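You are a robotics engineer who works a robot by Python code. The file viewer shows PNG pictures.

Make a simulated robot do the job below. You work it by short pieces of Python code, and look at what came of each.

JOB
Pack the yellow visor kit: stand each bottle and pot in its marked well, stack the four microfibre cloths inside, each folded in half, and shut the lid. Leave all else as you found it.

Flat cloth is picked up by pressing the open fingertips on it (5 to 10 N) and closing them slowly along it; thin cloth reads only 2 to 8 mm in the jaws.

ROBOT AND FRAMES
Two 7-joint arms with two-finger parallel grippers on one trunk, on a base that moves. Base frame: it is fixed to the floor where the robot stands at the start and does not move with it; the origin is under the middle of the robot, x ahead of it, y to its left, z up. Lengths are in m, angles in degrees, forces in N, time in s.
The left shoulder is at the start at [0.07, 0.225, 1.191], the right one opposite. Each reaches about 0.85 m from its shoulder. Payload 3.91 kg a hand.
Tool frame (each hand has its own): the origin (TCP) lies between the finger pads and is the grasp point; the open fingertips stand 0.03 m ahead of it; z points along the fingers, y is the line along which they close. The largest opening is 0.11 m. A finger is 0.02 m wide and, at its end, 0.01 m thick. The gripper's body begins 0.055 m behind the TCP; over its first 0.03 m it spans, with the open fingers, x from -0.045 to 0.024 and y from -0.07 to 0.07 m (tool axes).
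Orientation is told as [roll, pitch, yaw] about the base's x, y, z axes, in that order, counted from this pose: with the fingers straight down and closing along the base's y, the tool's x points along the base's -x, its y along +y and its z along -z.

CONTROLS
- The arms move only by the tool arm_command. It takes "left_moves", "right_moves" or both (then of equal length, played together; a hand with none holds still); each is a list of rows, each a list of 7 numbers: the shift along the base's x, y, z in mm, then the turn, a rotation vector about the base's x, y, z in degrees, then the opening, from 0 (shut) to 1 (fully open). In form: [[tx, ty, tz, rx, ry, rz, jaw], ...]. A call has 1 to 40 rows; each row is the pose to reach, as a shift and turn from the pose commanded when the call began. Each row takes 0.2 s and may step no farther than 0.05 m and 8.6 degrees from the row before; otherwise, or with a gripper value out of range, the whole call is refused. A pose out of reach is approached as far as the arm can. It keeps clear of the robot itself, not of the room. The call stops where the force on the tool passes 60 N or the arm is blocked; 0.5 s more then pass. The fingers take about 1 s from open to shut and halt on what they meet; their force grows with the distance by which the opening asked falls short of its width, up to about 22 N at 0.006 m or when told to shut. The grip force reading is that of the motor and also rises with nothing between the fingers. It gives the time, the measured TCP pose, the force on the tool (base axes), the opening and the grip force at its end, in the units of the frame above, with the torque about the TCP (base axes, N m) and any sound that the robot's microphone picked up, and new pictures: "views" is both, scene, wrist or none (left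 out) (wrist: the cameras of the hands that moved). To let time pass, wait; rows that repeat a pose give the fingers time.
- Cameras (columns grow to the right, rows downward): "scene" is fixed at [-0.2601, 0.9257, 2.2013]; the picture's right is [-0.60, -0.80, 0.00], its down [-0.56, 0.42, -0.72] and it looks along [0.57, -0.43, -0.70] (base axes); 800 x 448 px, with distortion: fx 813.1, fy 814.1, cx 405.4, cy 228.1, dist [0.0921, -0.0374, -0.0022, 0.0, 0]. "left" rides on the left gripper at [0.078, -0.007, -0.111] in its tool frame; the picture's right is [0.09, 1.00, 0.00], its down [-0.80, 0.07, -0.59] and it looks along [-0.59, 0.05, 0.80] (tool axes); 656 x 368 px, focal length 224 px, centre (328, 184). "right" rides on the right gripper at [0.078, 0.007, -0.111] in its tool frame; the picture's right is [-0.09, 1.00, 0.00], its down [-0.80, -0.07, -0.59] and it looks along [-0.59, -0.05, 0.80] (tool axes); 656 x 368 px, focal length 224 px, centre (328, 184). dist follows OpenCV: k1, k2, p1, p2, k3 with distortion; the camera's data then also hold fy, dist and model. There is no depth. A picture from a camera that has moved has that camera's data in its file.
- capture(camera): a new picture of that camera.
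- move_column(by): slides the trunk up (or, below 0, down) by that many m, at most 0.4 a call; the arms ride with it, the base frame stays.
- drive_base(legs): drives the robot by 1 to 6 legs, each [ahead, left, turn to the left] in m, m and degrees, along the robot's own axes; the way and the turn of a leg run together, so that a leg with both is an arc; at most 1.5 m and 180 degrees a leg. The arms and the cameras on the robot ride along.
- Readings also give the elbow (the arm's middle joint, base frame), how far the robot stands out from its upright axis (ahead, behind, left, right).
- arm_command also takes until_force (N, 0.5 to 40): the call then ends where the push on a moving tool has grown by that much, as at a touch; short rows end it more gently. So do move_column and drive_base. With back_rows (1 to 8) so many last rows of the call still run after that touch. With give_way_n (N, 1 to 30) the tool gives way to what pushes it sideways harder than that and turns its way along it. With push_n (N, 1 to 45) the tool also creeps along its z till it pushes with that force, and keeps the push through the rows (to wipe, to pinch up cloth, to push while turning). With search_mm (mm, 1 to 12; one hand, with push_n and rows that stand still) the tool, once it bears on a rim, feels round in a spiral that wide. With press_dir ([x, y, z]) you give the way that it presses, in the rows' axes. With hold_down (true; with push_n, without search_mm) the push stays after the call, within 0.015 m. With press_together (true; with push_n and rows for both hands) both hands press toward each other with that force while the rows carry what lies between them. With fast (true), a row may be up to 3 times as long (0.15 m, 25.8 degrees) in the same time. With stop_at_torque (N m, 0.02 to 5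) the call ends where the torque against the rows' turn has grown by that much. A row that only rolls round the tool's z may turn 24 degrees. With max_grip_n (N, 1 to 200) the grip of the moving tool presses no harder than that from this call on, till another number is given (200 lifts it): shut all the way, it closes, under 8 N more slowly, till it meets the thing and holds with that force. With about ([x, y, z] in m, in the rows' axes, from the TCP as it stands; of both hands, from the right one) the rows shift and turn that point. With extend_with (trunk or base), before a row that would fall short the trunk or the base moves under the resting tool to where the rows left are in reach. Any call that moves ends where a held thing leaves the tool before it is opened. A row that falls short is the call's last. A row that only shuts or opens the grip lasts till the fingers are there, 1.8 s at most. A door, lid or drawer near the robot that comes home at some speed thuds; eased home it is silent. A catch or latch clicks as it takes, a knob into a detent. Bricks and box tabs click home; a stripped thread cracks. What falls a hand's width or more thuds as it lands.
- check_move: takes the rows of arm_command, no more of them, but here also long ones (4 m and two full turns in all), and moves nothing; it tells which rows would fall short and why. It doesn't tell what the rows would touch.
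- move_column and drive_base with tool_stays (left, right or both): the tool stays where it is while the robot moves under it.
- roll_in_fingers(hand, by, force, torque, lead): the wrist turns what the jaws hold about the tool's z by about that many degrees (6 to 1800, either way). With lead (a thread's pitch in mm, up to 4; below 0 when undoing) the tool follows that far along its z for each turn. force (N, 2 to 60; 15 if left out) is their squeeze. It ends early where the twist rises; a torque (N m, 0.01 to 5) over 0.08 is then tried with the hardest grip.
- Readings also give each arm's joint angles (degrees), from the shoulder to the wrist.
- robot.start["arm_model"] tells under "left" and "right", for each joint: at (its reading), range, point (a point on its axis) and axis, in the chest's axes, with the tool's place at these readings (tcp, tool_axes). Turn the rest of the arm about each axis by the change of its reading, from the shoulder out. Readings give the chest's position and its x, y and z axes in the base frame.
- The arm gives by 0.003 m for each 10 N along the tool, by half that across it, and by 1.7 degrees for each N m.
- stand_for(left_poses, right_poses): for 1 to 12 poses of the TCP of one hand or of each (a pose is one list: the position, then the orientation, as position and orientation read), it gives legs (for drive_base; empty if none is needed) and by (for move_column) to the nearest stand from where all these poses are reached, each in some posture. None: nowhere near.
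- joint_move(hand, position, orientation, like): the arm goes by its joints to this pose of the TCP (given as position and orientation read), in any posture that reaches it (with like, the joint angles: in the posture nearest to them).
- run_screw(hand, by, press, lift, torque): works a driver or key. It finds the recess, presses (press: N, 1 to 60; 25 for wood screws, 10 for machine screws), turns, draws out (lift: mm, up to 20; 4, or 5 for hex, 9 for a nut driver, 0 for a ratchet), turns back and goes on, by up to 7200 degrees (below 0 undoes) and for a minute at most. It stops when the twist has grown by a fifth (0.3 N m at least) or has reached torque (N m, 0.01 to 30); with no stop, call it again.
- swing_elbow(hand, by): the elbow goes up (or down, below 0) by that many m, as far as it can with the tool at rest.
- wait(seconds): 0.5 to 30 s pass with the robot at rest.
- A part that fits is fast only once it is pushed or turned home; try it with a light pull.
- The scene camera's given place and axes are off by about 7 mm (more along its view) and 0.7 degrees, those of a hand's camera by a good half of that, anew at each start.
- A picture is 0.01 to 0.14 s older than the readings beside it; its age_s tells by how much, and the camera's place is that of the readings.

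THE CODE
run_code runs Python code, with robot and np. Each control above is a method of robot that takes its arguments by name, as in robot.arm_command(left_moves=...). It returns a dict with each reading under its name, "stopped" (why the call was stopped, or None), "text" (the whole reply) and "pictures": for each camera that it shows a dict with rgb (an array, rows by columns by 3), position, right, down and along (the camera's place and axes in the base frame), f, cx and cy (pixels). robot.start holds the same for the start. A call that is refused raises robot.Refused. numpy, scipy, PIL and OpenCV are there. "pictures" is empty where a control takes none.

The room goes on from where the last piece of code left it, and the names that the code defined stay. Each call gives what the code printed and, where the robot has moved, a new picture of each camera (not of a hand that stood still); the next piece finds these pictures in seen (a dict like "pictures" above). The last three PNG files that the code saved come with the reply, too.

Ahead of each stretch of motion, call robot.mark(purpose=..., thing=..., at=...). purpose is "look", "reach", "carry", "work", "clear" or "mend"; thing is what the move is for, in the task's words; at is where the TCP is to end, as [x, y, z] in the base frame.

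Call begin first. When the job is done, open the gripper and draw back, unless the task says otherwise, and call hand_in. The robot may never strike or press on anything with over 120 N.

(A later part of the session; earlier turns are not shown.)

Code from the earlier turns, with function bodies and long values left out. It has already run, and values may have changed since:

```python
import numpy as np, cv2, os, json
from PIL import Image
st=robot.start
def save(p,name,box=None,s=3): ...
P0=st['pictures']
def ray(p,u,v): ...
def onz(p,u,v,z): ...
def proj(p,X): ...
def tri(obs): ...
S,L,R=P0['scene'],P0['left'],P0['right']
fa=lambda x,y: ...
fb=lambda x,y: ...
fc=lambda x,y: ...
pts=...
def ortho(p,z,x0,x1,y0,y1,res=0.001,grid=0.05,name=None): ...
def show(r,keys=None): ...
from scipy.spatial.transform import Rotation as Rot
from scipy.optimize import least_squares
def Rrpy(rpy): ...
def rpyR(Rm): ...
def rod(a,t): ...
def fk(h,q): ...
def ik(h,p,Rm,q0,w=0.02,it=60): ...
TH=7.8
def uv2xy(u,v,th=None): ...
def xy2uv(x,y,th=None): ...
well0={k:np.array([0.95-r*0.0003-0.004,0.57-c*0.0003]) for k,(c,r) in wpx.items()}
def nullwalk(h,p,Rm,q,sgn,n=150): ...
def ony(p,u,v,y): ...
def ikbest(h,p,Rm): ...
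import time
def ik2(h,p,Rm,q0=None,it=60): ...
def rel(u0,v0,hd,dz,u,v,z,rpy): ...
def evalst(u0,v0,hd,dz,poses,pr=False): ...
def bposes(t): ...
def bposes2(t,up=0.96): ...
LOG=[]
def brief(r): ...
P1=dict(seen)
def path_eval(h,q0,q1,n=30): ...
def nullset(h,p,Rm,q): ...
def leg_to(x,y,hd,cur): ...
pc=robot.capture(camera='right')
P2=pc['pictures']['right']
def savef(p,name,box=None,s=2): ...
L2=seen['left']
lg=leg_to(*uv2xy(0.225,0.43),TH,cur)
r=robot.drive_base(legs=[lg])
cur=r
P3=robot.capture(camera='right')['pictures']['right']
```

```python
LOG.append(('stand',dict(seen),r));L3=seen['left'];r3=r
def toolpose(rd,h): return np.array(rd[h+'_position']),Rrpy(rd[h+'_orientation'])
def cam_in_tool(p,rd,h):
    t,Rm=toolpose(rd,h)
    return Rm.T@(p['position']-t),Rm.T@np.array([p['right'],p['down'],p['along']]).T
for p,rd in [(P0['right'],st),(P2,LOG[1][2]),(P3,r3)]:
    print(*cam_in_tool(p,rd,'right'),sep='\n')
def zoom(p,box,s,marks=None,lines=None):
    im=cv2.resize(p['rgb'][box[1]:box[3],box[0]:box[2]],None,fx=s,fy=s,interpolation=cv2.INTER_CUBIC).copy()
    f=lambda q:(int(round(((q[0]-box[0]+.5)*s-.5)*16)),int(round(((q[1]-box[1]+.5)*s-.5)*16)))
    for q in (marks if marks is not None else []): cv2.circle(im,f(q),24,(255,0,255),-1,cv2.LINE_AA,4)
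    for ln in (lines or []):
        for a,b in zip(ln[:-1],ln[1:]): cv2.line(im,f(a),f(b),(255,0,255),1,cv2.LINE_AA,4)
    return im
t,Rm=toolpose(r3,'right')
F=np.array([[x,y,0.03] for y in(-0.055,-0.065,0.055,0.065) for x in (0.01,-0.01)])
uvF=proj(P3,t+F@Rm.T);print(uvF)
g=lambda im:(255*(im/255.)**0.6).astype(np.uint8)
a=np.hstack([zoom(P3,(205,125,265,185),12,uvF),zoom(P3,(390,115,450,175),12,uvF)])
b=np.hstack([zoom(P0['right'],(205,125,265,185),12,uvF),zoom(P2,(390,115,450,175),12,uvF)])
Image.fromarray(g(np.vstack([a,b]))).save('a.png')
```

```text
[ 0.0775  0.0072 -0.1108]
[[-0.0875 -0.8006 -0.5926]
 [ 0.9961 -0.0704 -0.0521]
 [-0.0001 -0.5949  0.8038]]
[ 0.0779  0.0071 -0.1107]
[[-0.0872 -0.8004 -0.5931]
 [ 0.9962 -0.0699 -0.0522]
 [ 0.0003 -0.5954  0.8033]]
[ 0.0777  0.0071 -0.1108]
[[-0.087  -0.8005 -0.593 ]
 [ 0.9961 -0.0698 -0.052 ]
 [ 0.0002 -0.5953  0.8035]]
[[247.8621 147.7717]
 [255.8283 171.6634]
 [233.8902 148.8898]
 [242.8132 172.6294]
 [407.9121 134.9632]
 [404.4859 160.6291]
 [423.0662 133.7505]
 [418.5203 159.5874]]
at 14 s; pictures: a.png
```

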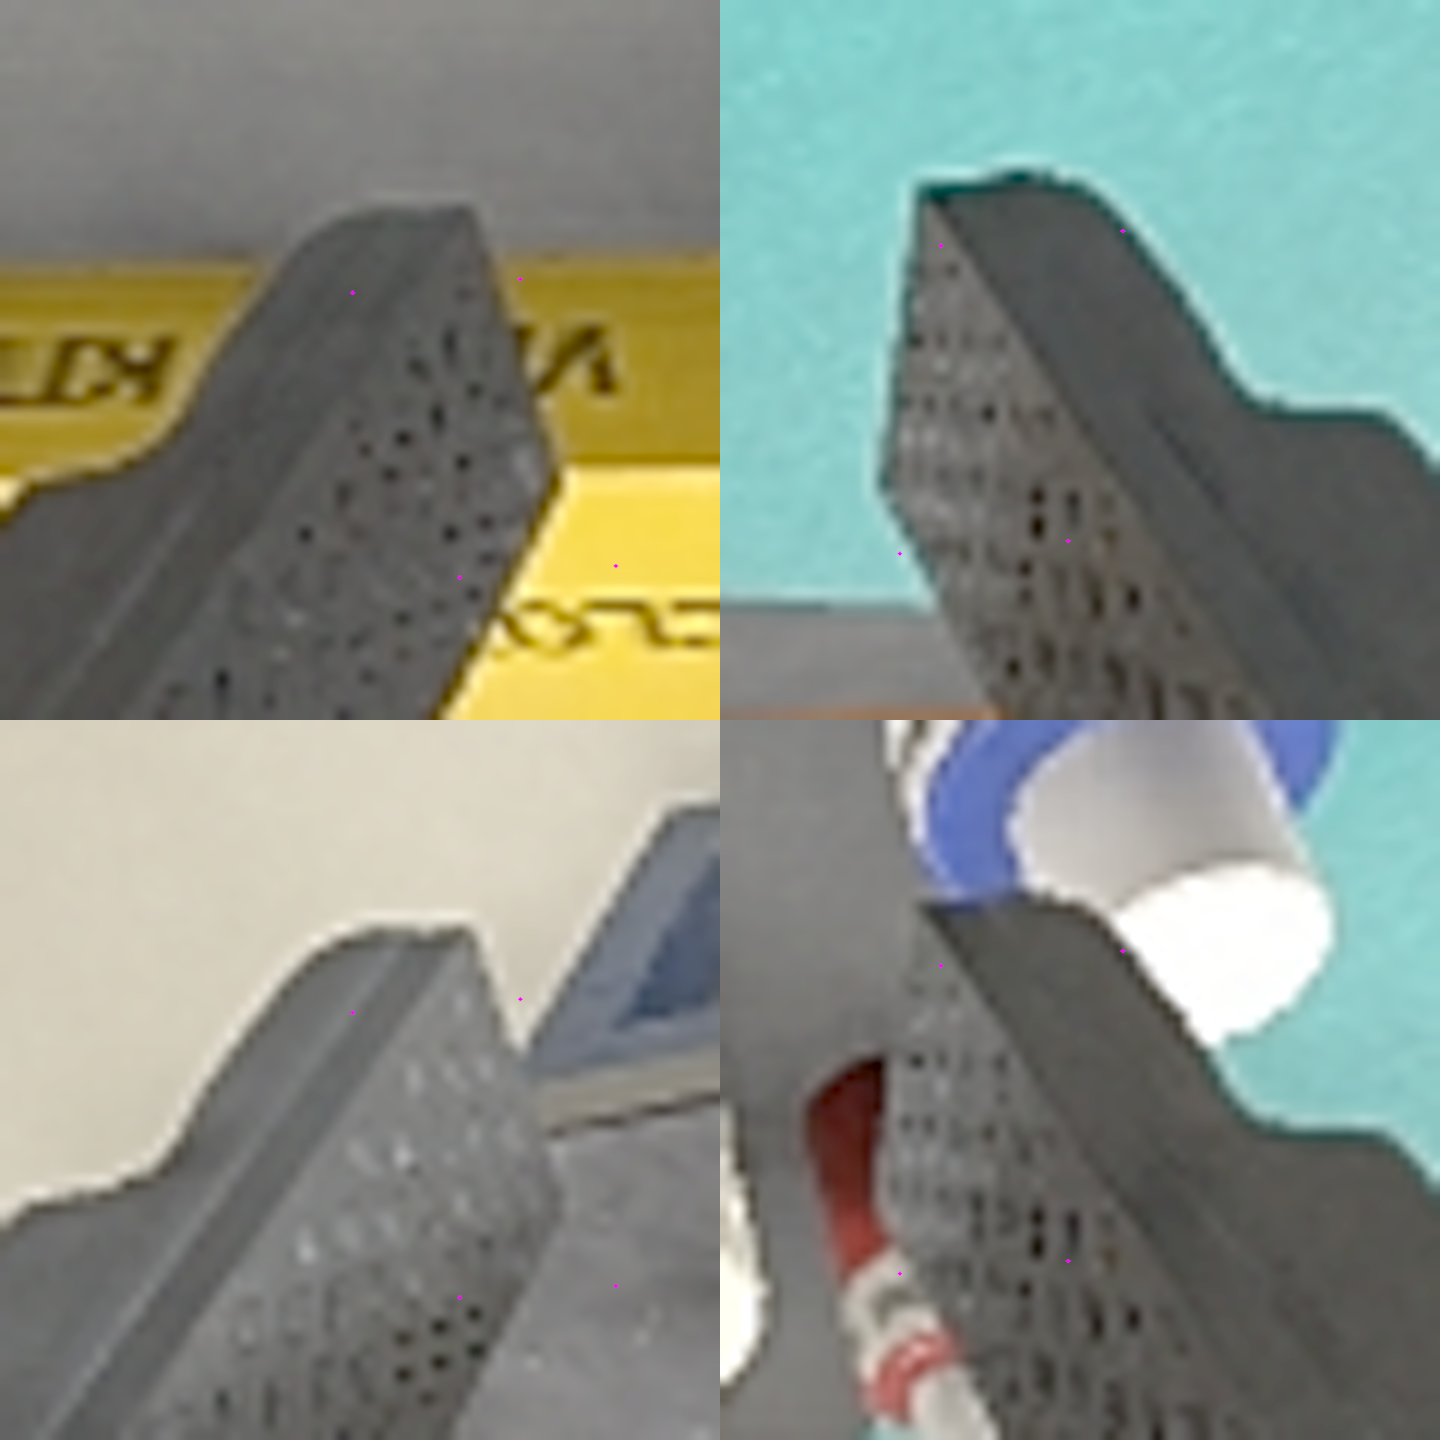

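```python
CAL={'right':np.zeros(6),'left':np.zeros(6),'scene':np.zeros(6)}
def camR(p): return np.array([p['right'],p['down'],p['along']]).T
def corr(p,c,off=None):
    Rc=camR(p);U,_,Vt=np.linalg.svd(Rc);Rc=U@Vt
    pos=p['position']+Rc@c[:3];Rn=Rc@Rot.from_rotvec(c[3:]).as_matrix()
    if off is not None:
        pos=pos+off[:3];Rn=Rot.from_rotvec(off[3:]).as_matrix()@Rn
    q=dict(p);q.update(position=pos,right=Rn[:,0],down=Rn[:,1],along=Rn[:,2]);return q
def C(p,h='right'): return corr(p,CAL[h])
VIEWS={'R0':('right',P0['right'],2),'R1':('right',P1['right'],2),'Rr':('right',LOG[0][1]['right'],2),'R2':('right',P2,1),'R3':('right',P3,0),
       'L0':('left',P0['left'],2),'L1':('left',P1['left'],2),'L2':('left',L2,1),'L3':('left',L3,0),'S':('scene',P1['scene'],None)}
f2=lambda x,y:('R2',160+(1359-x+.5)/4-.5,(879-y+.5)/4-.5)
f3=lambda x,y:('R3',60+(1439-x+.5)/4-.5,(879-y+.5)/4-.5)
nm={id(S):'S',id(L):'L0',id(R):'R0'}
OBS={k:[(nm[id(p)],u,v) for p,u,v in o] for k,o in pts.items() if k not in('table corner',)}
add={'green top':[f2(731,271),f3(996,508)],'brown top':[f2(913,343),f3(1274,614)],'white top':[f2(1213,291)],'black top':[f2(886,246),f3(1101,443)],
'wax top':[f2(486,216),f3(529,380)],'silver top':[f2(974,148),f3(1104,281)],'blue top':[f3(438,643)],'red top':[f3(351,296)],
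'box FL top':[f2(434,121),f3(380,226)],'box FR top':[f3(1173,209)],'box FL bot':[f2(445,186),f3(386,298)],'teal far R':[f2(414,135),f3(314,228)],'orange near R':[f2(421,101),f3(304,183)],
'teal near R':[f2(153,596),('L0',180+1145.5/6-.5,70+172.5/6-.5)]}
for k,o in add.items(): OBS.setdefault(k,[]).extend(o)
FING={'right':[((0.01,-0.055,0.03),(243.9,141.6)),((-0.01,-0.055,0.03),(251.5,164.8)),((0.01,0.055,0.03),(406.1,130.0)),((-0.01,0.055,0.03),(402.9,155.2))]}
def toolcam(p,rd,h):
    pos,Rc=cam_in_tool(p,rd,h);q=dict(p);q.update(position=pos,right=Rc[:,0],down=Rc[:,1],along=Rc[:,2]);return q
TC={'right':toolcam(P3,r3,'right'),'left':toolcam(L3,r3,'left')}
def ba(usef=True,sb=0.002):
    names=list(OBS);vn=list(VIEWS)
    X0=np.array([tri([(VIEWS[v][1],a,b) for v,a,b in OBS[k]])[0] for k in names])
    def un(x): return dict(right=x[:6],left=x[6:12],scene=x[12:18]),x[18:24].reshape(2,3),x[24:].reshape(-1,3)
    def res(x,pr=False):
        c,bo,X=un(x);o=[]
        cams={}
        for v,(h,p,s) in VIEWS.items():
            off=None if not s else np.r_[bo[s-1][:2],0,0,0,bo[s-1][2]]
            cams[v]=corr(p,c[h],off)
        for k,Xk in zip(names,X):
            e=[proj(cams[v],Xk)[0]-[a,b] for v,a,b in OBS[k]]
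            if pr:print('%-14s'%k,Xk,np.round(xy2uv(*Xk[:2]),4),[(v[0],round(float(np.linalg.norm(ee)),1)) for v,ee in zip(OBS[k],e)])
            o+=[ee/0.5 for ee in e]
        if usef:
            for h in FING:
                tc=corr(TC[h],c[h]);e=[proj(tc,a)[0]-b for a,b in FING[h]]
                if pr:print('fing',np.round(e,2).tolist())
                o+=[ee/0.5 for ee in e]
        for h in c:o.append(c[h]/(np.r_[[.003]*3,[.005]*3]*(2 if h=='scene' else 1)))
        o.append((bo/[sb,sb,sb]).ravel())
        return np.concatenate(o)
    s=least_squares(res,np.r_[np.zeros(24),X0.ravel()],loss='soft_l1',x_scale=0.001)
    c,bo,X=un(s.x);res(s.x,True);print({h:(np.round(c[h][:3]*1000,1),np.round(np.degrees(c[h][3:]),2)) for h in c},bo,s.cost)
    return c,dict(zip(names,X))
c_,X_=ba(False);c_,X_=ba(True);CAL.update(c_)
```

```text
white top      [0.4646 0.1978 0.8921] [0.4872 0.1329] [('S', 0.7), ('L0', 0.1), ('R0', 0.3), ('R2', 0.1)]
brown top      [0.4447 0.2819 0.8818] [0.4788 0.219 ] [('S', 0.4), ('L0', 0.2), ('R2', 0.5), ('R3', 0.4)]
black top      [0.4946 0.2876 0.8751] [0.529  0.2178] [('S', 0.9), ('L0', 0.1), ('R0', 0.3), ('R2', 0.2), ('R3', 1.0)]
green top      [0.4554 0.3357 0.8938] [0.4968 0.2708] [('S', 0.4), ('L0', 0.2), ('R0', 0.2), ('R2', 0.3), ('R3', 0.1)]
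wax top        [0.5049 0.4344 0.8676] [0.5591 0.3618] [('S', 0.3), ('L0', 0.5), ('R0', 0.4), ('R2', 0.5), ('R3', 0.2)]
red top        [0.5109 0.4878 0.8899] [0.5724 0.414 ] [('S', 0.2), ('L0', 0.4), ('R0', 0.1), ('R3', 0.2)]
blue top       [0.4106 0.4556 0.8951] [0.4686 0.3956] [('S', 0.1), ('L0', 0.3), ('R3', 0.1)]
silver top     [0.5664 0.2492 0.8697] [0.595 0.17 ] [('L0', 0.4), ('R0', 0.3), ('R2', 0.5), ('R3', 0.2)]
box FL top     [0.5859 0.4892 0.8555] [0.6469 0.4052] [('S', 0.4), ('L0', 0.8), ('R0', 0.5), ('R2', 0.2), ('R3', 0.4)]
box FR top     [0.6301 0.187  0.8541] [0.6496 0.0998] [('L0', 0.8), ('R0', 1.4), ('R3', 0.4)]
box BL top     [0.8667 0.5298 0.8553] [0.9305 0.4072] [('S', 0.4), ('R0', 0.7)]
box FL bot     [0.587  0.4893 0.8178] [0.6479 0.4051] [('S', 0.4), ('L0', 0.3), ('R2', 0.7), ('R3', 1.3)]
teal far R     [0.6286 0.5247 0.8176] [0.694  0.4345] [('S', 0.6), ('L0', 0.2), ('R2', 0.2), ('R3', 0.2)]
orange near R  [0.6652 0.5365 0.8156] [0.7319 0.4412] [('S', 0.2), ('L0', 0.4), ('R2', 0.4), ('R3', 0.1)]
lid TL         [0.9017 0.5335 1.1433] [0.9658 0.4062] [('S', 0.1), ('R0', 0.1)]
foam FL        [0.7421 0.5055 0.85  ] [0.8038 0.4001] [('S', 0.2), ('R0', 0.3)]
oil            [0.7927 0.451  0.8477] [0.8466 0.3392] [('S', 0.2), ('R0', 0.3)]
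wash           [0.8377 0.4923 0.8475] [0.8968 0.3741] [('S', 0.3), ('R0', 0.5)]
wax            [0.8037 0.3838 0.8478] [0.8483 0.2712] [('S', 0.2), ('R0', 0.3)]
fog            [0.8466 0.4247 0.8473] [0.8964 0.3058] [('S', 0.3), ('R0', 0.4)]
teal near R    [0.3767 0.5012 0.8168] [0.4412 0.4455] [('R2', 0.1), ('L0', 0.2)]
{'right': (array([-0. ,  3.1,  2.7]), array([-0.32, -0.17, -0.33])), 'left': (array([ 1.1, -0.5, -2.6]), array([-0.19, -0.09,  0.12])), 'scene': (array([-0.6,  0.6, 11.7]), array([-0.3 ,  0.25,  0.97]))} [[-0.0012 -0.0007  0.0003]
 [ 0.0002 -0.0019 -0.0005]] 26.933019549090936
white top      [0.4641 0.2006 0.8926] [0.487  0.1357] [('S', 0.7), ('L0', 0.1), ('R0', 0.3), ('R2', 0.1)]
brown top      [0.444  0.2846 0.8823] [0.4785 0.2217] [('S', 0.4), ('L0', 0.2), ('R2', 0.5), ('R3', 0.4)]
black top      [0.4939 0.2904 0.8756] [0.5287 0.2206] [('S', 0.8), ('L0', 0.1), ('R0', 0.3), ('R2', 0.2), ('R3', 1.0)]
green top      [0.4547 0.3384 0.8942] [0.4964 0.2736] [('S', 0.4), ('L0', 0.1), ('R0', 0.2), ('R2', 0.3), ('R3', 0.1)]
wax top        [0.5039 0.437  0.868 ] [0.5585 0.3646] [('S', 0.3), ('L0', 0.5), ('R0', 0.4), ('R2', 0.5), ('R3', 0.2)]
red top        [0.5098 0.4904 0.8903] [0.5717 0.4167] [('S', 0.2), ('L0', 0.4), ('R0', 0.2), ('R3', 0.2)]
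blue top       [0.4096 0.458  0.8954] [0.468  0.3982] [('S', 0.1), ('L0', 0.3), ('R3', 0.1)]
silver top     [0.5657 0.2521 0.8704] [0.5947 0.173 ] [('L0', 0.5), ('R0', 0.3), ('R2', 0.5), ('R3', 0.2)]
box FL top     [0.5848 0.492  0.856 ] [0.6461 0.408 ] [('S', 0.4), ('L0', 0.8), ('R0', 0.5), ('R2', 0.2), ('R3', 0.4)]
box FR top     [0.6293 0.1902 0.855 ] [0.6493 0.103 ] [('L0', 0.8), ('R0', 1.3), ('R3', 0.5)]
box BL top     [0.8651 0.533  0.8561] [0.9294 0.4107] [('S', 0.4), ('R0', 0.7)]
box FL bot     [0.5859 0.4921 0.8183] [0.6473 0.408 ] [('S', 0.4), ('L0', 0.3), ('R2', 0.7), ('R3', 1.3)]
teal far R     [0.6275 0.5274 0.8181] [0.6933 0.4374] [('S', 0.6), ('L0', 0.2), ('R2', 0.2), ('R3', 0.2)]
orange near R  [0.664  0.5393 0.8162] [0.7311 0.4442] [('S', 0.2), ('L0', 0.4), ('R2', 0.4), ('R3', 0.1)]
lid TL         [0.8998 0.5368 1.144 ] [0.9643 0.4098] [('S', 0.1), ('R0', 0.1)]
foam FL        [0.7407 0.5085 0.8507] [0.8029 0.4033] [('S', 0.2), ('R0', 0.3)]
oil            [0.7914 0.4542 0.8484] [0.8457 0.3426] [('S', 0.2), ('R0', 0.2)]
wash           [0.8363 0.4956 0.8483] [0.8958 0.3775] [('S', 0.3), ('R0', 0.5)]
wax            [0.8024 0.3871 0.8486] [0.8476 0.2746] [('S', 0.2), ('R0', 0.2)]
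fog            [0.8452 0.428  0.8481] [0.8955 0.3093] [('S', 0.3), ('R0', 0.4)]
teal near R    [0.3759 0.5038 0.8168] [0.4408 0.4481] [('R2', 0.1), ('L0', 0.2)]
fing [[-0.18, -0.36], [0.51, 1.03], [0.1, -0.81], [-0.23, 0.41]]
{'right': (array([2.6, 2.7, 2.1]), array([-0.38, -0.12, -0.43])), 'left': (array([ 2.7, -0.7, -3. ]), array([-0.19, -0.02,  0.06])), 'scene': (array([-0.6,  1.6, 11. ]), array([-0.32,  0.18,  0.9 ]))} [[-0.0009 -0.0007  0.0003]
 [ 0.0002 -0.0014 -0.0004]] 30.903286407005883
at 14 s; pictures: none, as the robot has not moved
```

```python
from scipy.ndimage import map_coordinates
ZT=0.815
def cyl_pts(p,x,y,r,z0,z1,parts):
    # outline samples of a vertical cylinder: returns list of 3D polylines
    c=p['position'];d=c[:2]-[x,y];D=np.linalg.norm(d);a0=np.arctan2(d[1],d[0]);al=np.arccos(min(0.999,r/D));o=[]
    circ=lambda a,z:np.stack([x+r*np.cos(a),y+r*np.sin(a),np.full(len(a),z)],-1)
    if 's' in parts:
        for s in (1,-1):
            zz=np.linspace(z0+.002,z1-.002,14);a=a0+s*al
            o.append(np.stack([np.full(14,x+r*np.cos(a)),np.full(14,y+r*np.sin(a)),zz],-1))
    if 'b' in parts:o.append(circ(a0+np.linspace(-al,al,14),z0))
    if 't' in parts:o.append(circ(a0+np.linspace(al,2*np.pi-al,16),z1))
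    if 'n' in parts:o.append(circ(a0+np.linspace(-al,al,12),z1))
    return o
def bottle_lines(p,b,z0=None):
    x,y,r,hb,rc,H=b;z0=ZT if z0 is None else z0
    return cyl_pts(p,x,y,r,z0,z0+hb,'sb')+cyl_pts(p,x,y,rc,z0+hb+0.004,z0+H,'stn')
def normals(uv):
    t=np.gradient(uv,axis=0);t/=np.linalg.norm(t,axis=1)[:,None]+1e-9;return np.stack([-t[:,1],t[:,0]],-1)
def find_edges(p,uv,n,w=2.5):
    im=np.sqrt(p['rgb'].astype(np.float32)+8);s=np.arange(-w-0.5,w+0.51,0.25)
    t=np.stack([n[:,1],-n[:,0]],-1);v=0
    for k in(-0.7,0,0.7):
        q=uv[:,None]+s[None,:,None]*n[:,None]+k*t[:,None]
        v=v+np.stack([map_coordinates(im[...,c],[q[...,1],q[...,0]],order=1,mode='nearest') for c in range(3)],-1)/3
    gm=np.linalg.norm(v[:,4:]-v[:,:-4],axis=-1);ss=s[2:-2]
    i=(gm*np.exp(-(ss/(2.0*w))**2)).argmax(1);off=np.zeros(len(uv));stg=gm[np.arange(len(uv)),i]
    for j in range(len(uv)):
        a,b=max(0,i[j]-3),min(len(ss),i[j]+4);ww=np.maximum(gm[j,a:b]-0.6*stg[j],0)+1e-9;off[j]=(ww*ss[a:b]).sum()/ww.sum()
    ok=(uv[:,0]>2)&(uv[:,0]<im.shape[1]-3)&(uv[:,1]>2)&(uv[:,1]<im.shape[0]-3)&(stg>0.8)&(i>0)&(i<len(ss)-1)
    return uv+off[:,None]*n,ok,stg
def edgefit(views,fn,x0,prior,ws=(3,2,1.5),mask=None):
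    x=np.array(x0,float);x0=x.copy();prior=np.array(prior,float)
    for w in ws:
        data=[]
        for p in views:
            uvs=[proj(p,l) for l in fn(p,x)];uv=np.vstack(uvs);n=np.vstack([normals(u) for u in uvs])
            e,ok,stg=find_edges(p,uv,n,w)
            if mask is not None: ok&=mask(p,uv)
            data.append((p,e,n,ok))
        def res(xx): return np.concatenate([((proj(p,np.vstack(fn(p,xx)))-e)*n).sum(1)[ok]/0.35 for p,e,n,ok in data]+[(xx-x0)/prior])
        s=least_squares(res,x,loss='cauchy',x_scale=0.001,diff_step=1e-6);x=s.x
    rr=res(x)[:-len(x)]*0.35
    return x,float(np.median(abs(rr))),len(rr)
dims={'blue':(.018,.058,.010),'green':(.0145,.056,.008),'white':(.0128,.055,.008),'red':(.0105,.053,.006),'brown':(.007,.045,.0045),'black':(.009,.044,.008),'wax':(.022,.040,.021),'silver':(.016,.042,.0155)}
B={}
v2,v3=corr(P2,CAL['right'],np.array([-.0009,-.0007,0,0,0,.0003])),C(P3)
for k,(r_,hb,rc) in dims.items():
    X=X_[k+' top'];b,m,n=edgefit([v2,v3],bottle_lines,[X[0],X[1],r_,hb,rc,X[2]-ZT],[.002,.002,.002,.0001,.002,.002]);B[k]=b
    print('%-7s'%k,b,round(m,2),n,xy2uv(*b[:2]))
def overlay(p,lines,box,s,name,flip=True,gam=0.75):
    im=zoom(dict(rgb=(255*(p['rgb']/255.)**gam).astype(np.uint8)),box,s,None,[proj(p,l) for l in lines])
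    if flip: im=np.ascontiguousarray(im[::-1,::-1])
    if name: Image.fromarray(im).save(name)
    return im
overlay(v2,sum([bottle_lines(v2,b) for b in B.values()],[]),(180,70,450,200),5,'a.png');
overlay(v3,sum([bottle_lines(v3,b) for b in B.values()],[]),(80,0,360,170),5,'b.png');
```

```text
blue    [0.4097 0.4582 0.019  0.058  0.0114 0.0811] 0.2 159 [0.4681 0.3984]
green   [0.4553 0.3387 0.0143 0.056  0.0095 0.0789] 0.19 184 [0.4971 0.2738]
white   [0.4652 0.1997 0.0136 0.055  0.0082 0.0768] 0.14 140 [0.488  0.1347]
red     [0.5115 0.4909 0.0103 0.053  0.0071 0.0747] 0.27 177 [0.5734 0.4169]
brown   [0.4448 0.2845 0.0078 0.045  0.0049 0.0668] 0.18 181 [0.4793 0.2215]
black   [0.4946 0.2898 0.0091 0.044  0.0094 0.0608] 0.31 159 [0.5293 0.22  ]
wax     [0.5054 0.4374 0.0223 0.04   0.0219 0.053 ] 0.17 190 [0.5601 0.3648]
silver  [0.5679 0.2514 0.0158 0.042  0.017  0.0548] 0.2 175 [0.5968 0.172 ]
at 14 s; pictures: a.png, b.png
```

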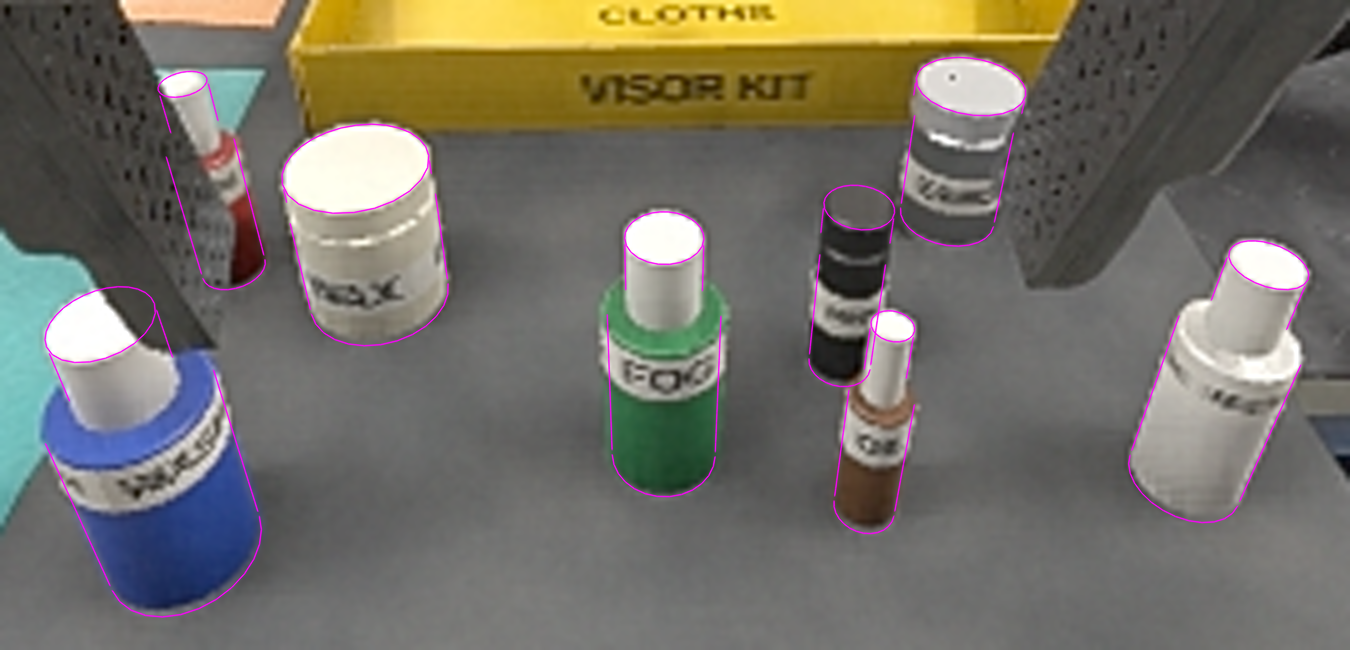

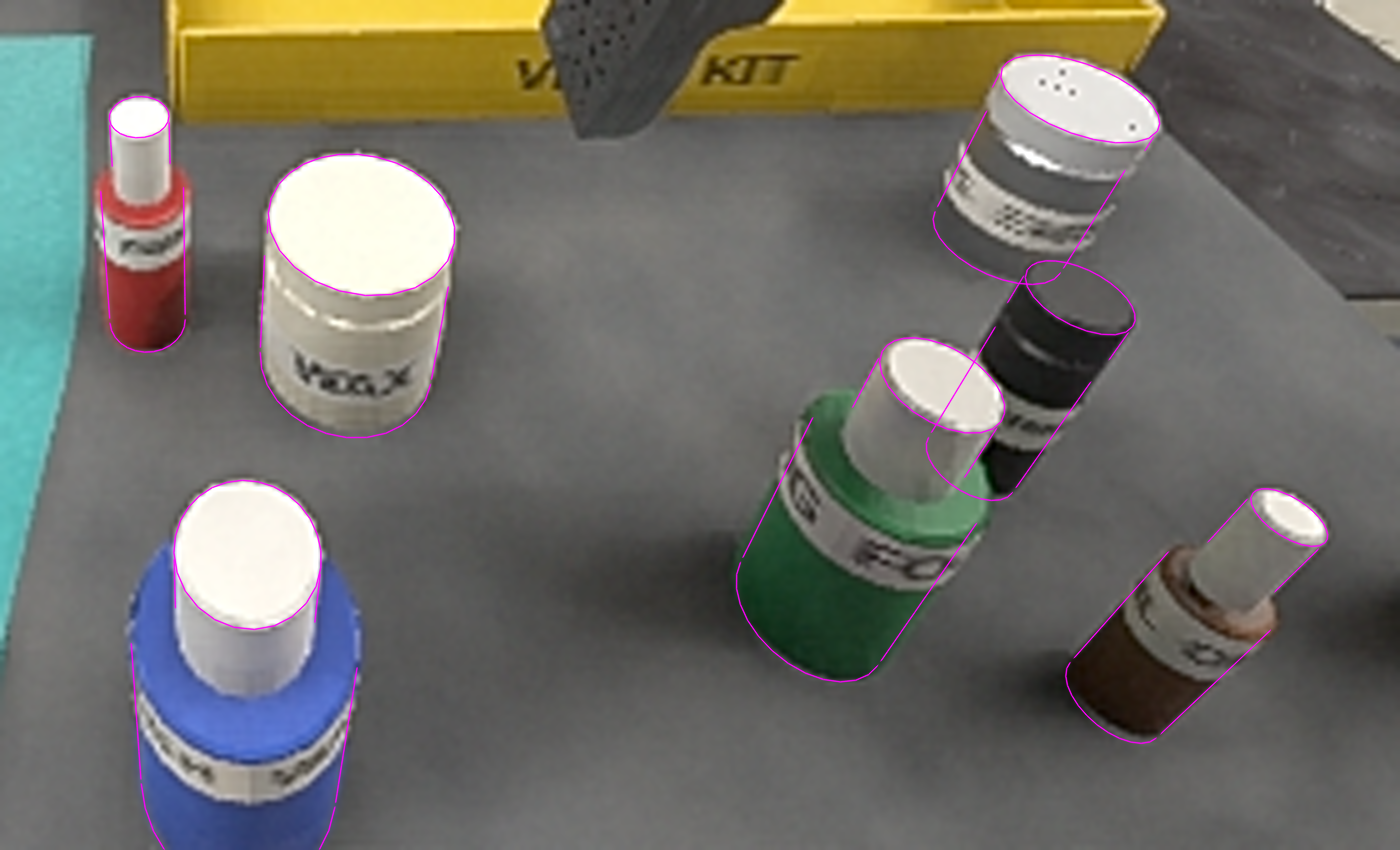

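```python
from scipy.spatial.transform import Slerp
TH=7.6
def pose(h,rd=None):
    rd=rd or cur;return np.array(rd[h+'_position'],float),Rrpy(rd[h+'_orientation'])
def Rt(tilt,yaw): return Rrpy([0,-tilt,TH+yaw])
def P(u,v,z): return np.r_[uv2xy(u,v),z]
def dense(wps,blend):
    # wps: list of (pos,R,jaw); corner-rounded polyline -> dense positions + waypoint parameter
    Ps=[np.array(w[0],float) for w in wps];n=len(Ps);pts=[];par=[]
    if np.isscalar(blend): blend=[blend]*(n-2)
    Ls=[max(1e-6,np.linalg.norm(Ps[i+1]-Ps[i])) for i in range(n-1)]
    def at(s):
        i=min(int(s),n-2);return Ps[i]+(Ps[i+1]-Ps[i])*(s-i)
    s0=0
    for i in range(1,n):
        if i<n-1:
            b=blend[i-1];a1=min(b/Ls[i-1],i-s0,0.5 if i>1 else 1);a2=min(b/Ls[i],0.5 if i<n-2 else 1)
            for s in np.linspace(s0,i-a1,30,endpoint=False):pts.append(at(s));par.append(s)
            A,Bq,Cc=at(i-a1),Ps[i],at(i+a2)
            for t in np.linspace(0,1,30,endpoint=False):
                pts.append((1-t)**2*A+2*t*(1-t)*Bq+t*t*Cc);par.append((1-t)**2*(i-a1)+2*t*(1-t)*i+t*t*(i+a2))
            s0=i+a2
        else:
            for s in np.linspace(s0,i,30):pts.append(at(s));par.append(s)
    par=np.clip(par,0,n-1)
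    Rs=Slerp(np.arange(n),Rot.from_matrix([w[1] for w in wps]))(par)
    return np.array(pts),Rs,np.interp(par,np.arange(n),[w[2] for w in wps]),par
def timing(Ltot,vmax,acc,vend):
    s=np.linspace(0,Ltot,400);v=np.minimum(vmax,np.minimum(np.sqrt(2*acc*s+(acc/3)**2),np.sqrt(2*acc*0.6*(Ltot-s)+vend**2)))
    t=np.r_[0,np.cumsum(np.diff(s)/((v[1:]+v[:-1])/2))];N=max(1,int(np.ceil(t[-1])))
    return np.interp(np.arange(1,N+1)*t[-1]/N,t,s)
def mkrows(h,wps,blend=0.04,vmax=0.042,acc=0.014,vend=0.003,jaw0=None,start=None):
    p0,Rm0=start or pose(h);j0=JAW[h] if jaw0 is None else jaw0
    pts,Rs,jw,par=dense([(p0,Rm0,j0)]+list(wps),blend)
    ds=np.maximum(np.linalg.norm(np.diff(pts,axis=0),axis=1),(Rs[1:]*Rs[:-1].inv()).magnitude()*0.31)+1e-9
    S_=np.r_[0,np.cumsum(ds)];sl=Slerp(S_,Rs);rows=[]
    for s in np.minimum(timing(S_[-1],vmax,acc,vend),S_[-1]):
        p=np.array([np.interp(s,S_,pts[:,i]) for i in range(3)])
        rv=np.degrees((sl(s)*Rot.from_matrix(Rm0).inv()).as_rotvec())
        rows.append([float(x) for x in np.r_[(p-p0)*1000,rv,np.clip(np.interp(s,S_,jw),0,1)]])
    return rows
JAW={'left':1.0,'right':1.0}
def short(r,hs=('right',)):
    for h in hs:
        p=r[h+'_position'];print(h,'uvz',np.round(np.r_[xy2uv(*p[:2]),p[2]],4),r[h+'_orientation'],'w',r[h+'_width'],'gf',r[h+'_finger_force'],'F',r[h+'_contact_force'],'q',np.round(r[h+'_joint angles']).astype(int))
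    print('t',r['time'],'stopped:',r['stopped'],'chest',r['chest position'],[l for l in r['text'].split('\n') if ('sound' in l or 'short' in l or 'heard' in l or 'micro' in l)])
def go(h,rows,views='wrist',**kw):
    global cur
    r=robot.arm_command(**{h+'_moves':rows},views=views,**kw);cur=r;JAW[h]=rows[-1][6];short(r,(h,));return r
def grasp_pose(k,tilt,yaw,tip=0.038,mid=0.009):
    Rm=Rt(tilt,yaw);G=np.array([B[k][0],B[k][1],ZT+tip+mid]);z=Rm[:,2]
    return G-z*(0.03-mid/np.cos(np.radians(tilt))),Rm
gp,gR=grasp_pose('blue',25,10);print(gp)
rows=mkrows('right',[(gp+[0,0,0.06],gR,0.56),(gp,gR,0.5)],vmax=0.03)
print(np.round(rows,1));print(robot.check_move(right_moves=rows)['text'])
W={k:np.r_[uv2xy(*(xy2uv(*well0[k],th=7.8)+[-0.003,0.0]),th=7.8)] for k in well0}
wp=gp+np.r_[W['blue']-B['blue'][:2],0.003]
r2=mkrows('right',[(gp+[0,0,0.06],gR,0.56),(gp,gR,0.5),(gp+[0.005,0,0.095],gR,0.5),(wp+[-0.05,0,0.08],gR,0.5),(wp+[0,0,0.04],gR,0.5),(wp,gR,0.5)],blend=0.001,vmax=0.049,acc=0.05)
print(robot.check_move(right_moves=r2)['text'])
```

```text
[0.4016 0.4557 0.8802]
[[  -3.4   -2.2   -8.6    0.2   -0.8    0.8    0.9]
 [ -10.6   -6.8  -27.2    0.7   -2.5    2.6    0.8]
 [ -17.4  -11.2  -52.3    1.3   -4.7    4.9    0.6]
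 [ -20.9  -13.4  -77.     1.3   -4.9    5.2    0.5]
 [ -21.6  -13.8  -95.9    1.3   -4.9    5.2    0.5]
 [ -21.6  -13.8 -108.3    1.3   -4.9    5.2    0.5]
 [ -21.6  -13.8 -114.2    1.3   -4.9    5.2    0.5]]
every row is in reach
every row is in reach
at 14 s; pictures: scene
```

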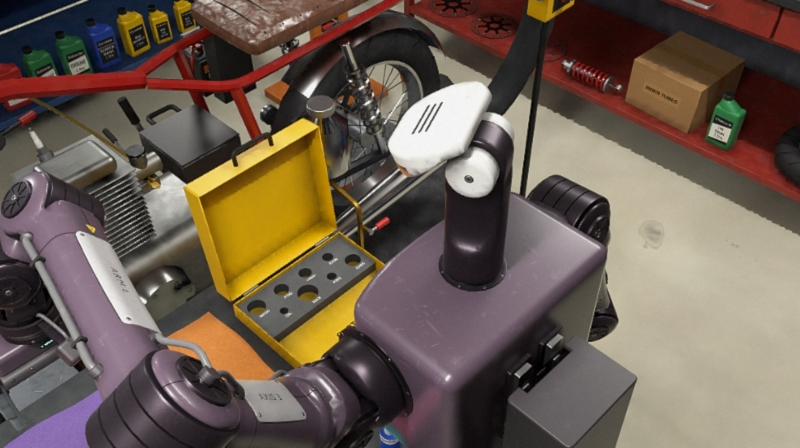

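```python
robot.mark(purpose='reach',thing='blue WASH bottle',at=gp.tolist())
r=go('right',rows);P4=r['pictures']['right'];r4=r
v4=C(P4);b,m,n=edgefit([v4],bottle_lines,B['blue'],[.003,.003,.001,.0001,.001,.001]);print(b,m,n,b-B['blue'],'tcp err',pose('right')[0]-gp)
t,Rm=pose('right');w=r['right_width']/2
fl=[t+np.array([[.01,s*w,-.02],[.01,s*w,.03],[-.01,s*w,.03],[-.01,s*w,-.02]])@Rm.T for s in(1,-1)]
overlay(v4,sum([bottle_lines(v4,b) for b in B.values()],[])+fl,(140,60,420,230),5,'a.png');
```

```text
right uvz [0.458  0.3975 0.8803] [-0.1, -25.0, 17.6] w 0.0559 gf 0.1 F [0.2, -0.2, 0.4] q [  51   23 -120  113  -39  -74  147]
t 15.7 stopped: None chest [0.1715, 0.453, 1.3912] []
[0.4133 0.46   0.0195 0.058  0.0125 0.0807] 0.23653950792316736 81 [ 0.0036  0.0018  0.0005 -0.      0.0011 -0.0004] tcp err [-0.0002 -0.0011  0.0001]
at 16 s; pictures: scene, right, a.png
```

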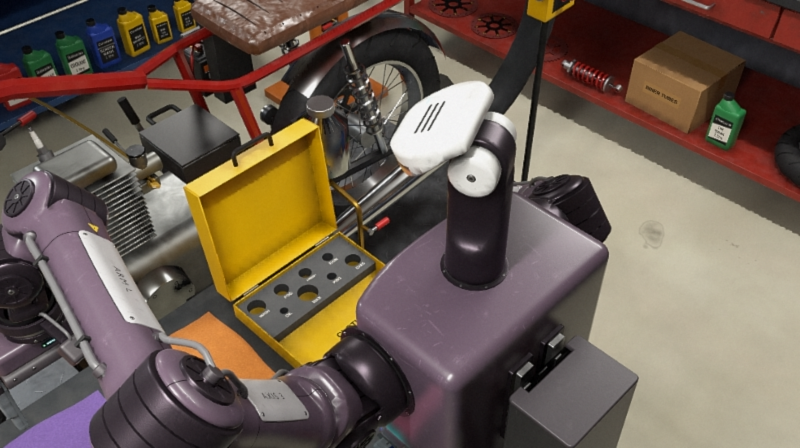

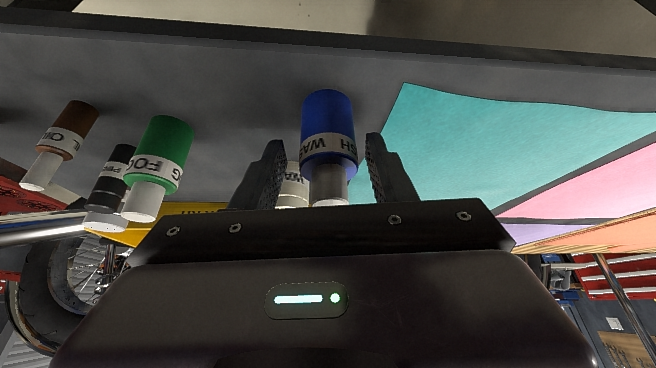

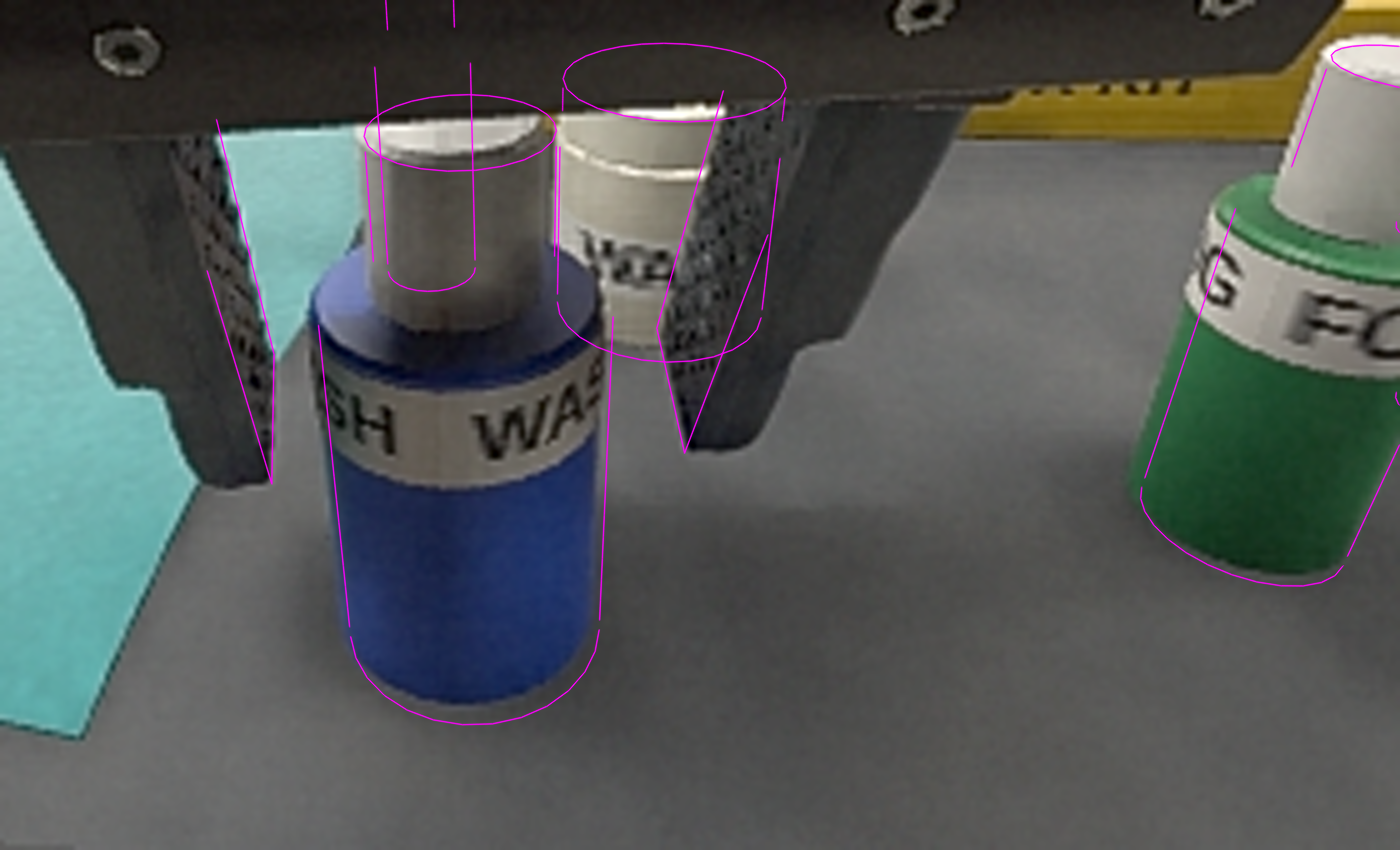

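```python
from scipy.optimize import least_squares
BODY=np.array([[0,368],[0,260],[128,262],[160,212],[500,194],[522,250],[656,250],[656,368]])
def handmask(rd,h='right'):
    m=np.zeros((368,656),np.uint8);cv2.fillPoly(m,[BODY.astype(np.int32)],1)
    tc=corr(TC[h],CAL[h]);w=rd[h+'_width']/2
    for s in(1,-1):
        pts_=np.array([[x,s*(w+t_),z] for x in(-.0115,.0115) for t_,z in((0,.031),(.011,.031),(.019,.012),(.024,-.05),(0,-.05))])
        cv2.fillPoly(m,[cv2.convexHull(np.round(proj(tc,pts_)).astype(np.int32))],1)
    return cv2.dilate(m,np.ones((5,5),np.uint8))==0
def inmask(m,uv):
    i=np.clip(np.round(uv).astype(int),0,[655,367]);return m[i[:,1],i[:,0]]
def occl(p,pts3,skip,present,z0):
    # is the line of sight to pts3 blocked by another standing container
    c=p['position'];bad=np.zeros(len(pts3),bool)
    for k,(b,zz) in present.items():
        if k==skip:continue
        for s in np.linspace(0.3,0.995,70):
            q=c+(pts3-c)*s;d=np.hypot(q[:,0]-b[0],q[:,1]-b[1])
            bad|=((d<b[2]+.002)&(q[:,2]<zz+b[3]+.002))|((d<b[4]+.002)&(q[:,2]<zz+b[5]+.002))
    return bad
FOBS=[(a,b) for a,b in FING['right']]
EV=[dict(p=P2,rd=LOG[1][2],bots=list(B),wells=[],sig=.0015),dict(p=P3,rd=r3,bots=list(B),wells=[],sig=.0005),dict(p=P4,rd=r4,bots=list(B),wells=[],sig=.0005)]
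WR={'blue':.020,'green':.0165,'white':.0145,'red':.013,'brown':.009,'wax':.0235,'black':.0107,'silver':.018}
WL={k:np.r_[W[k],WR[k]] for k in W};ZF=0.8484
def well_lines(p,w,zf=None):
    a=np.linspace(0,2*np.pi,33)[:-1];return [np.stack([w[0]+w[2]*np.cos(a),w[1]+w[2]*np.sin(a),np.full(32,ZF if zf is None else zf)],-1)]
def joint(ws=(4,2.5,1.5),pr=True):
    global ZT,ZF
    kb=list(B);kw=list(WL);nv=len(EV)
    x=np.r_[CAL['right'],ZT,ZF,np.concatenate([e.get('off',np.zeros(6)) for e in EV]),np.concatenate([B[k] for k in kb]),np.concatenate([WL[k] for k in kw])];x0=x.copy()
    x0[:6]=CAL0;x0[8:8+6*nv]=0
    sig=np.r_[[.002]*3,[.003]*3,.004,.003,np.concatenate([[e['sig'],e['sig'],.0005,.0012,.0012,.0015] for e in EV]),np.tile([.005,.005,.002,.0001,.002,.003],len(kb)),np.tile([.005,.005,.002],len(kw))]
    def un(x): 
        i=8+6*nv;return x[:6],x[6],x[7],x[8:i].reshape(-1,6),dict(zip(kb,x[i:i+6*len(kb)].reshape(-1,6))),dict(zip(kw,x[i+6*len(kb):].reshape(-1,3)))
    def lines(e,p,zt,zf,bb,ww): return [(k,l) for k in e['bots'] for l in bottle_lines(p,bb[k],zt)]+[('w',l) for k in e['wells'] for l in well_lines(p,ww[k],zf)]
    for w in ws:
        c,zt,zf,of,bb,ww=un(x);data=[]
        for e,o in zip(EV,of):
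            p=corr(e['p'],c,o);ls=lines(e,p,zt,zf,bb,ww);uvs=[proj(p,l) for k,l in ls];uv=np.vstack(uvs);n=np.vstack([normals(u) for u in uvs])
            ed,ok,stg=find_edges(p,uv,n,w);ok&=inmask(handmask(e['rd']),uv)
            pres={k:(bb[k],zt) for k in e['bots']};pres.update(e.get('occ',{}))
            ok&=~np.concatenate([occl(p,l,k,pres,zt) for k,l in ls]);ok&=((np.vstack([l for k,l in ls])-p['position'])@p['along'])>0.03
            data.append((ed,n,ok))
        def res(x):
            c,zt,zf,of,bb,ww=un(x);o=[]
            for e,of_,(ed,n,ok) in zip(EV,of,data):
                p=corr(e['p'],c,of_);rr=((proj(p,np.vstack([l for k,l in lines(e,p,zt,zf,bb,ww)]))-ed)*n).sum(1)[ok]/0.4
                o.append(0.6*np.sign(rr)*np.sqrt(np.log1p(rr**2)))
            tc=corr(TC['right'],c);o+=[(proj(tc,a)[0]-b)/0.5 for a,b in FOBS]
            return np.concatenate(o+[(x-x0)/sig])
        s=least_squares(res,x,x_scale=0.001,max_nfev=12);x=s.x
    c,ZT,ZF,of,bb,ww=un(x);CAL['right']=c.copy();B.update({k:v.copy() for k,v in bb.items()});WL.update({k:v.copy() for k,v in ww.items()})
    for e,o in zip(EV,of):e['off']=o.copy()
    if pr:
        print('cal',np.round(c[:3]*1000,1),np.round(np.degrees(c[3:]),2),'ZT %.4f ZF %.4f'%(ZT,ZF),'cost',s.cost,len(s.fun))
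        for o in of:print(' off',np.round(o[:3]*1000,1),np.round(np.degrees(o[3:]),2))
        for k in B:print('%-7s'%k,B[k],WL[k],xy2uv(*WL[k][:2]))
CAL0=CAL['right'].copy()
t0=time.time();joint();print(time.time()-t0)
v4=corr(P4,CAL['right'],EV[2]['off'])
overlay(v4,sum([bottle_lines(v4,b) for b in B.values()],[]),(10,70,390,230),4,'a.png');
```

```text
cal [2.5 3.2 2.1] [-0.2  -0.06 -0.48] ZT 0.8178 ZF 0.8484 cost 131.08418618301312 1747
 off [-0.1  0.  -0. ] [0.   0.01 0.  ]
 off [0.3 0.6 0.2] [ 0.04  0.01 -0.02]
 off [-0.3 -0.6 -0.2] [-0.04  0.02  0.01]
blue    [0.4099 0.4588 0.019  0.058  0.0114 0.0785] [0.8356 0.4955 0.02  ] [0.8938 0.3806]
green   [0.4552 0.3396 0.0151 0.056  0.0094 0.0766] [0.847  0.4274 0.0165] [0.8961 0.3116]
white   [0.4653 0.2008 0.0136 0.055  0.0082 0.0744] [0.8578 0.3596 0.0145] [0.8979 0.243 ]
red     [0.5104 0.4914 0.0111 0.053  0.0071 0.0727] [0.8689 0.2924 0.013 ] [0.9    0.1749]
brown   [0.4447 0.2853 0.0078 0.045  0.0049 0.0645] [0.7912 0.4538 0.009 ] [0.8443 0.3452]
black   [0.4944 0.2907 0.0094 0.044  0.0095 0.0584] [0.8134 0.3176 0.0107] [0.8483 0.2072]
wax     [0.5054 0.4381 0.0224 0.04   0.0219 0.0501] [0.8038 0.3863 0.0235] [0.8479 0.2766]
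silver  [0.5676 0.2523 0.0173 0.042  0.0171 0.0522] [0.826  0.2522 0.018 ] [0.8521 0.1407]
11.064498662948608
at 16 s; pictures: a.png
```

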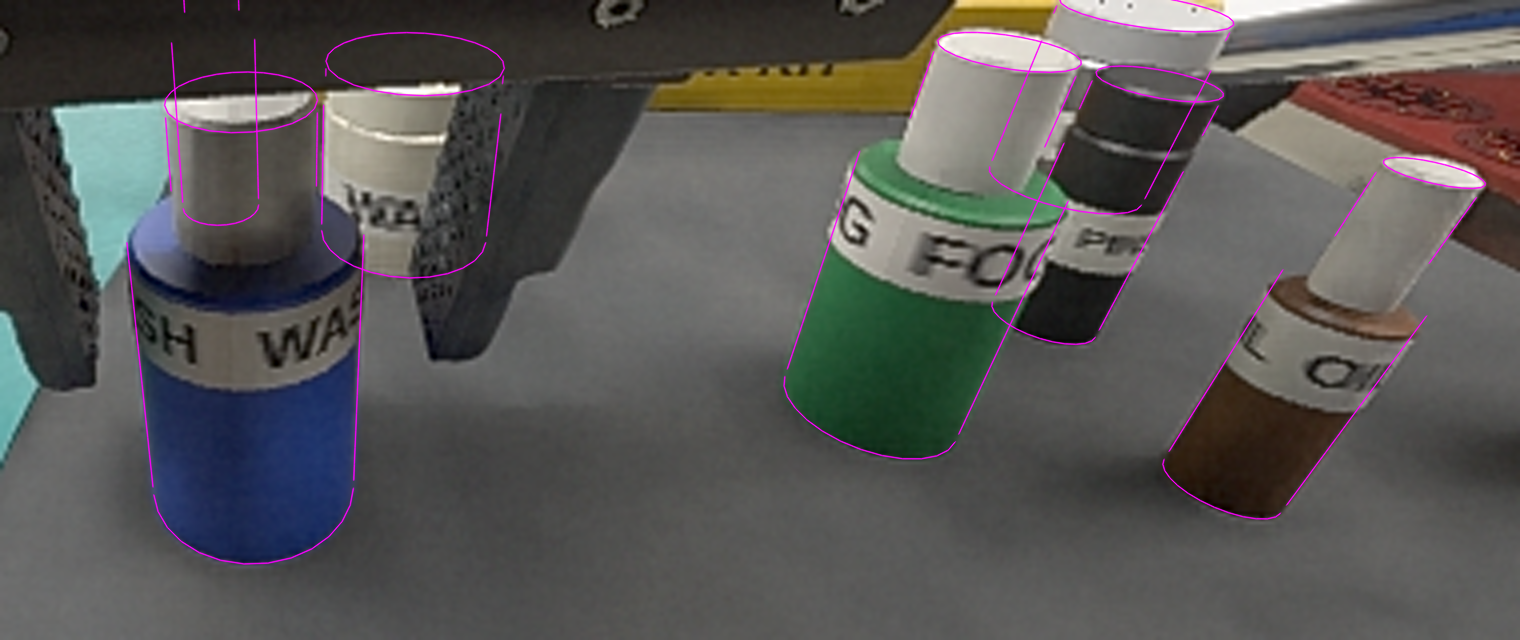

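```python
r=go('right',[[0,1.2,1.5,0,0,0,0.45],[0,1.2,1.5,0,0,0,0.0],[0,1.2,1.5,0,0,0,0.0]],max_grip_n=18)
Pg=r['pictures']['right'];rg=r
assert 0.033<r['right_width']<0.041
gp,gR_=pose('right')
robot.mark(purpose='carry',thing='blue WASH bottle',at=np.r_[gp[:2]+WL['blue'][:2]-B['blue'][:2],gp[2]+0.002].tolist())
rows=mkrows('right',[(gp+[0.003,0,0.095],gR,0),(P(0.835,0.383,gp[2]+0.088),gR,0)],blend=0.04)
print(robot.check_move(right_moves=rows)['text'],len(rows))
r=go('right',rows);P5=r['pictures']['right'];r5=r
v5=C(P5)
overlay(v5,sum([well_lines(v5,w) for w in WL.values()],[]),(60,20,420,230),4,'a.png');
```

```text
right uvz [0.4579 0.3987 0.8818] [0.0, -25.0, 17.6] w 0.0365 gf 16.0 F [0.3, 0.5, -0.2] q [  50   23 -119  113  -39  -74  147]
t 17.2 stopped: None chest [0.1714, 0.4526, 1.3912] []
every row is in reach 15
right uvz [0.8355 0.3835 0.9694] [0.0, -25.1, 17.6] w 0.0363 gf 16.8 F [0.1, -0.8, -0.8] q [ 43  14 -50  69 -51 -56  86]
t 20.6 stopped: None chest [0.173, 0.4529, 1.3915] []
at 21 s; pictures: scene, right, a.png
```

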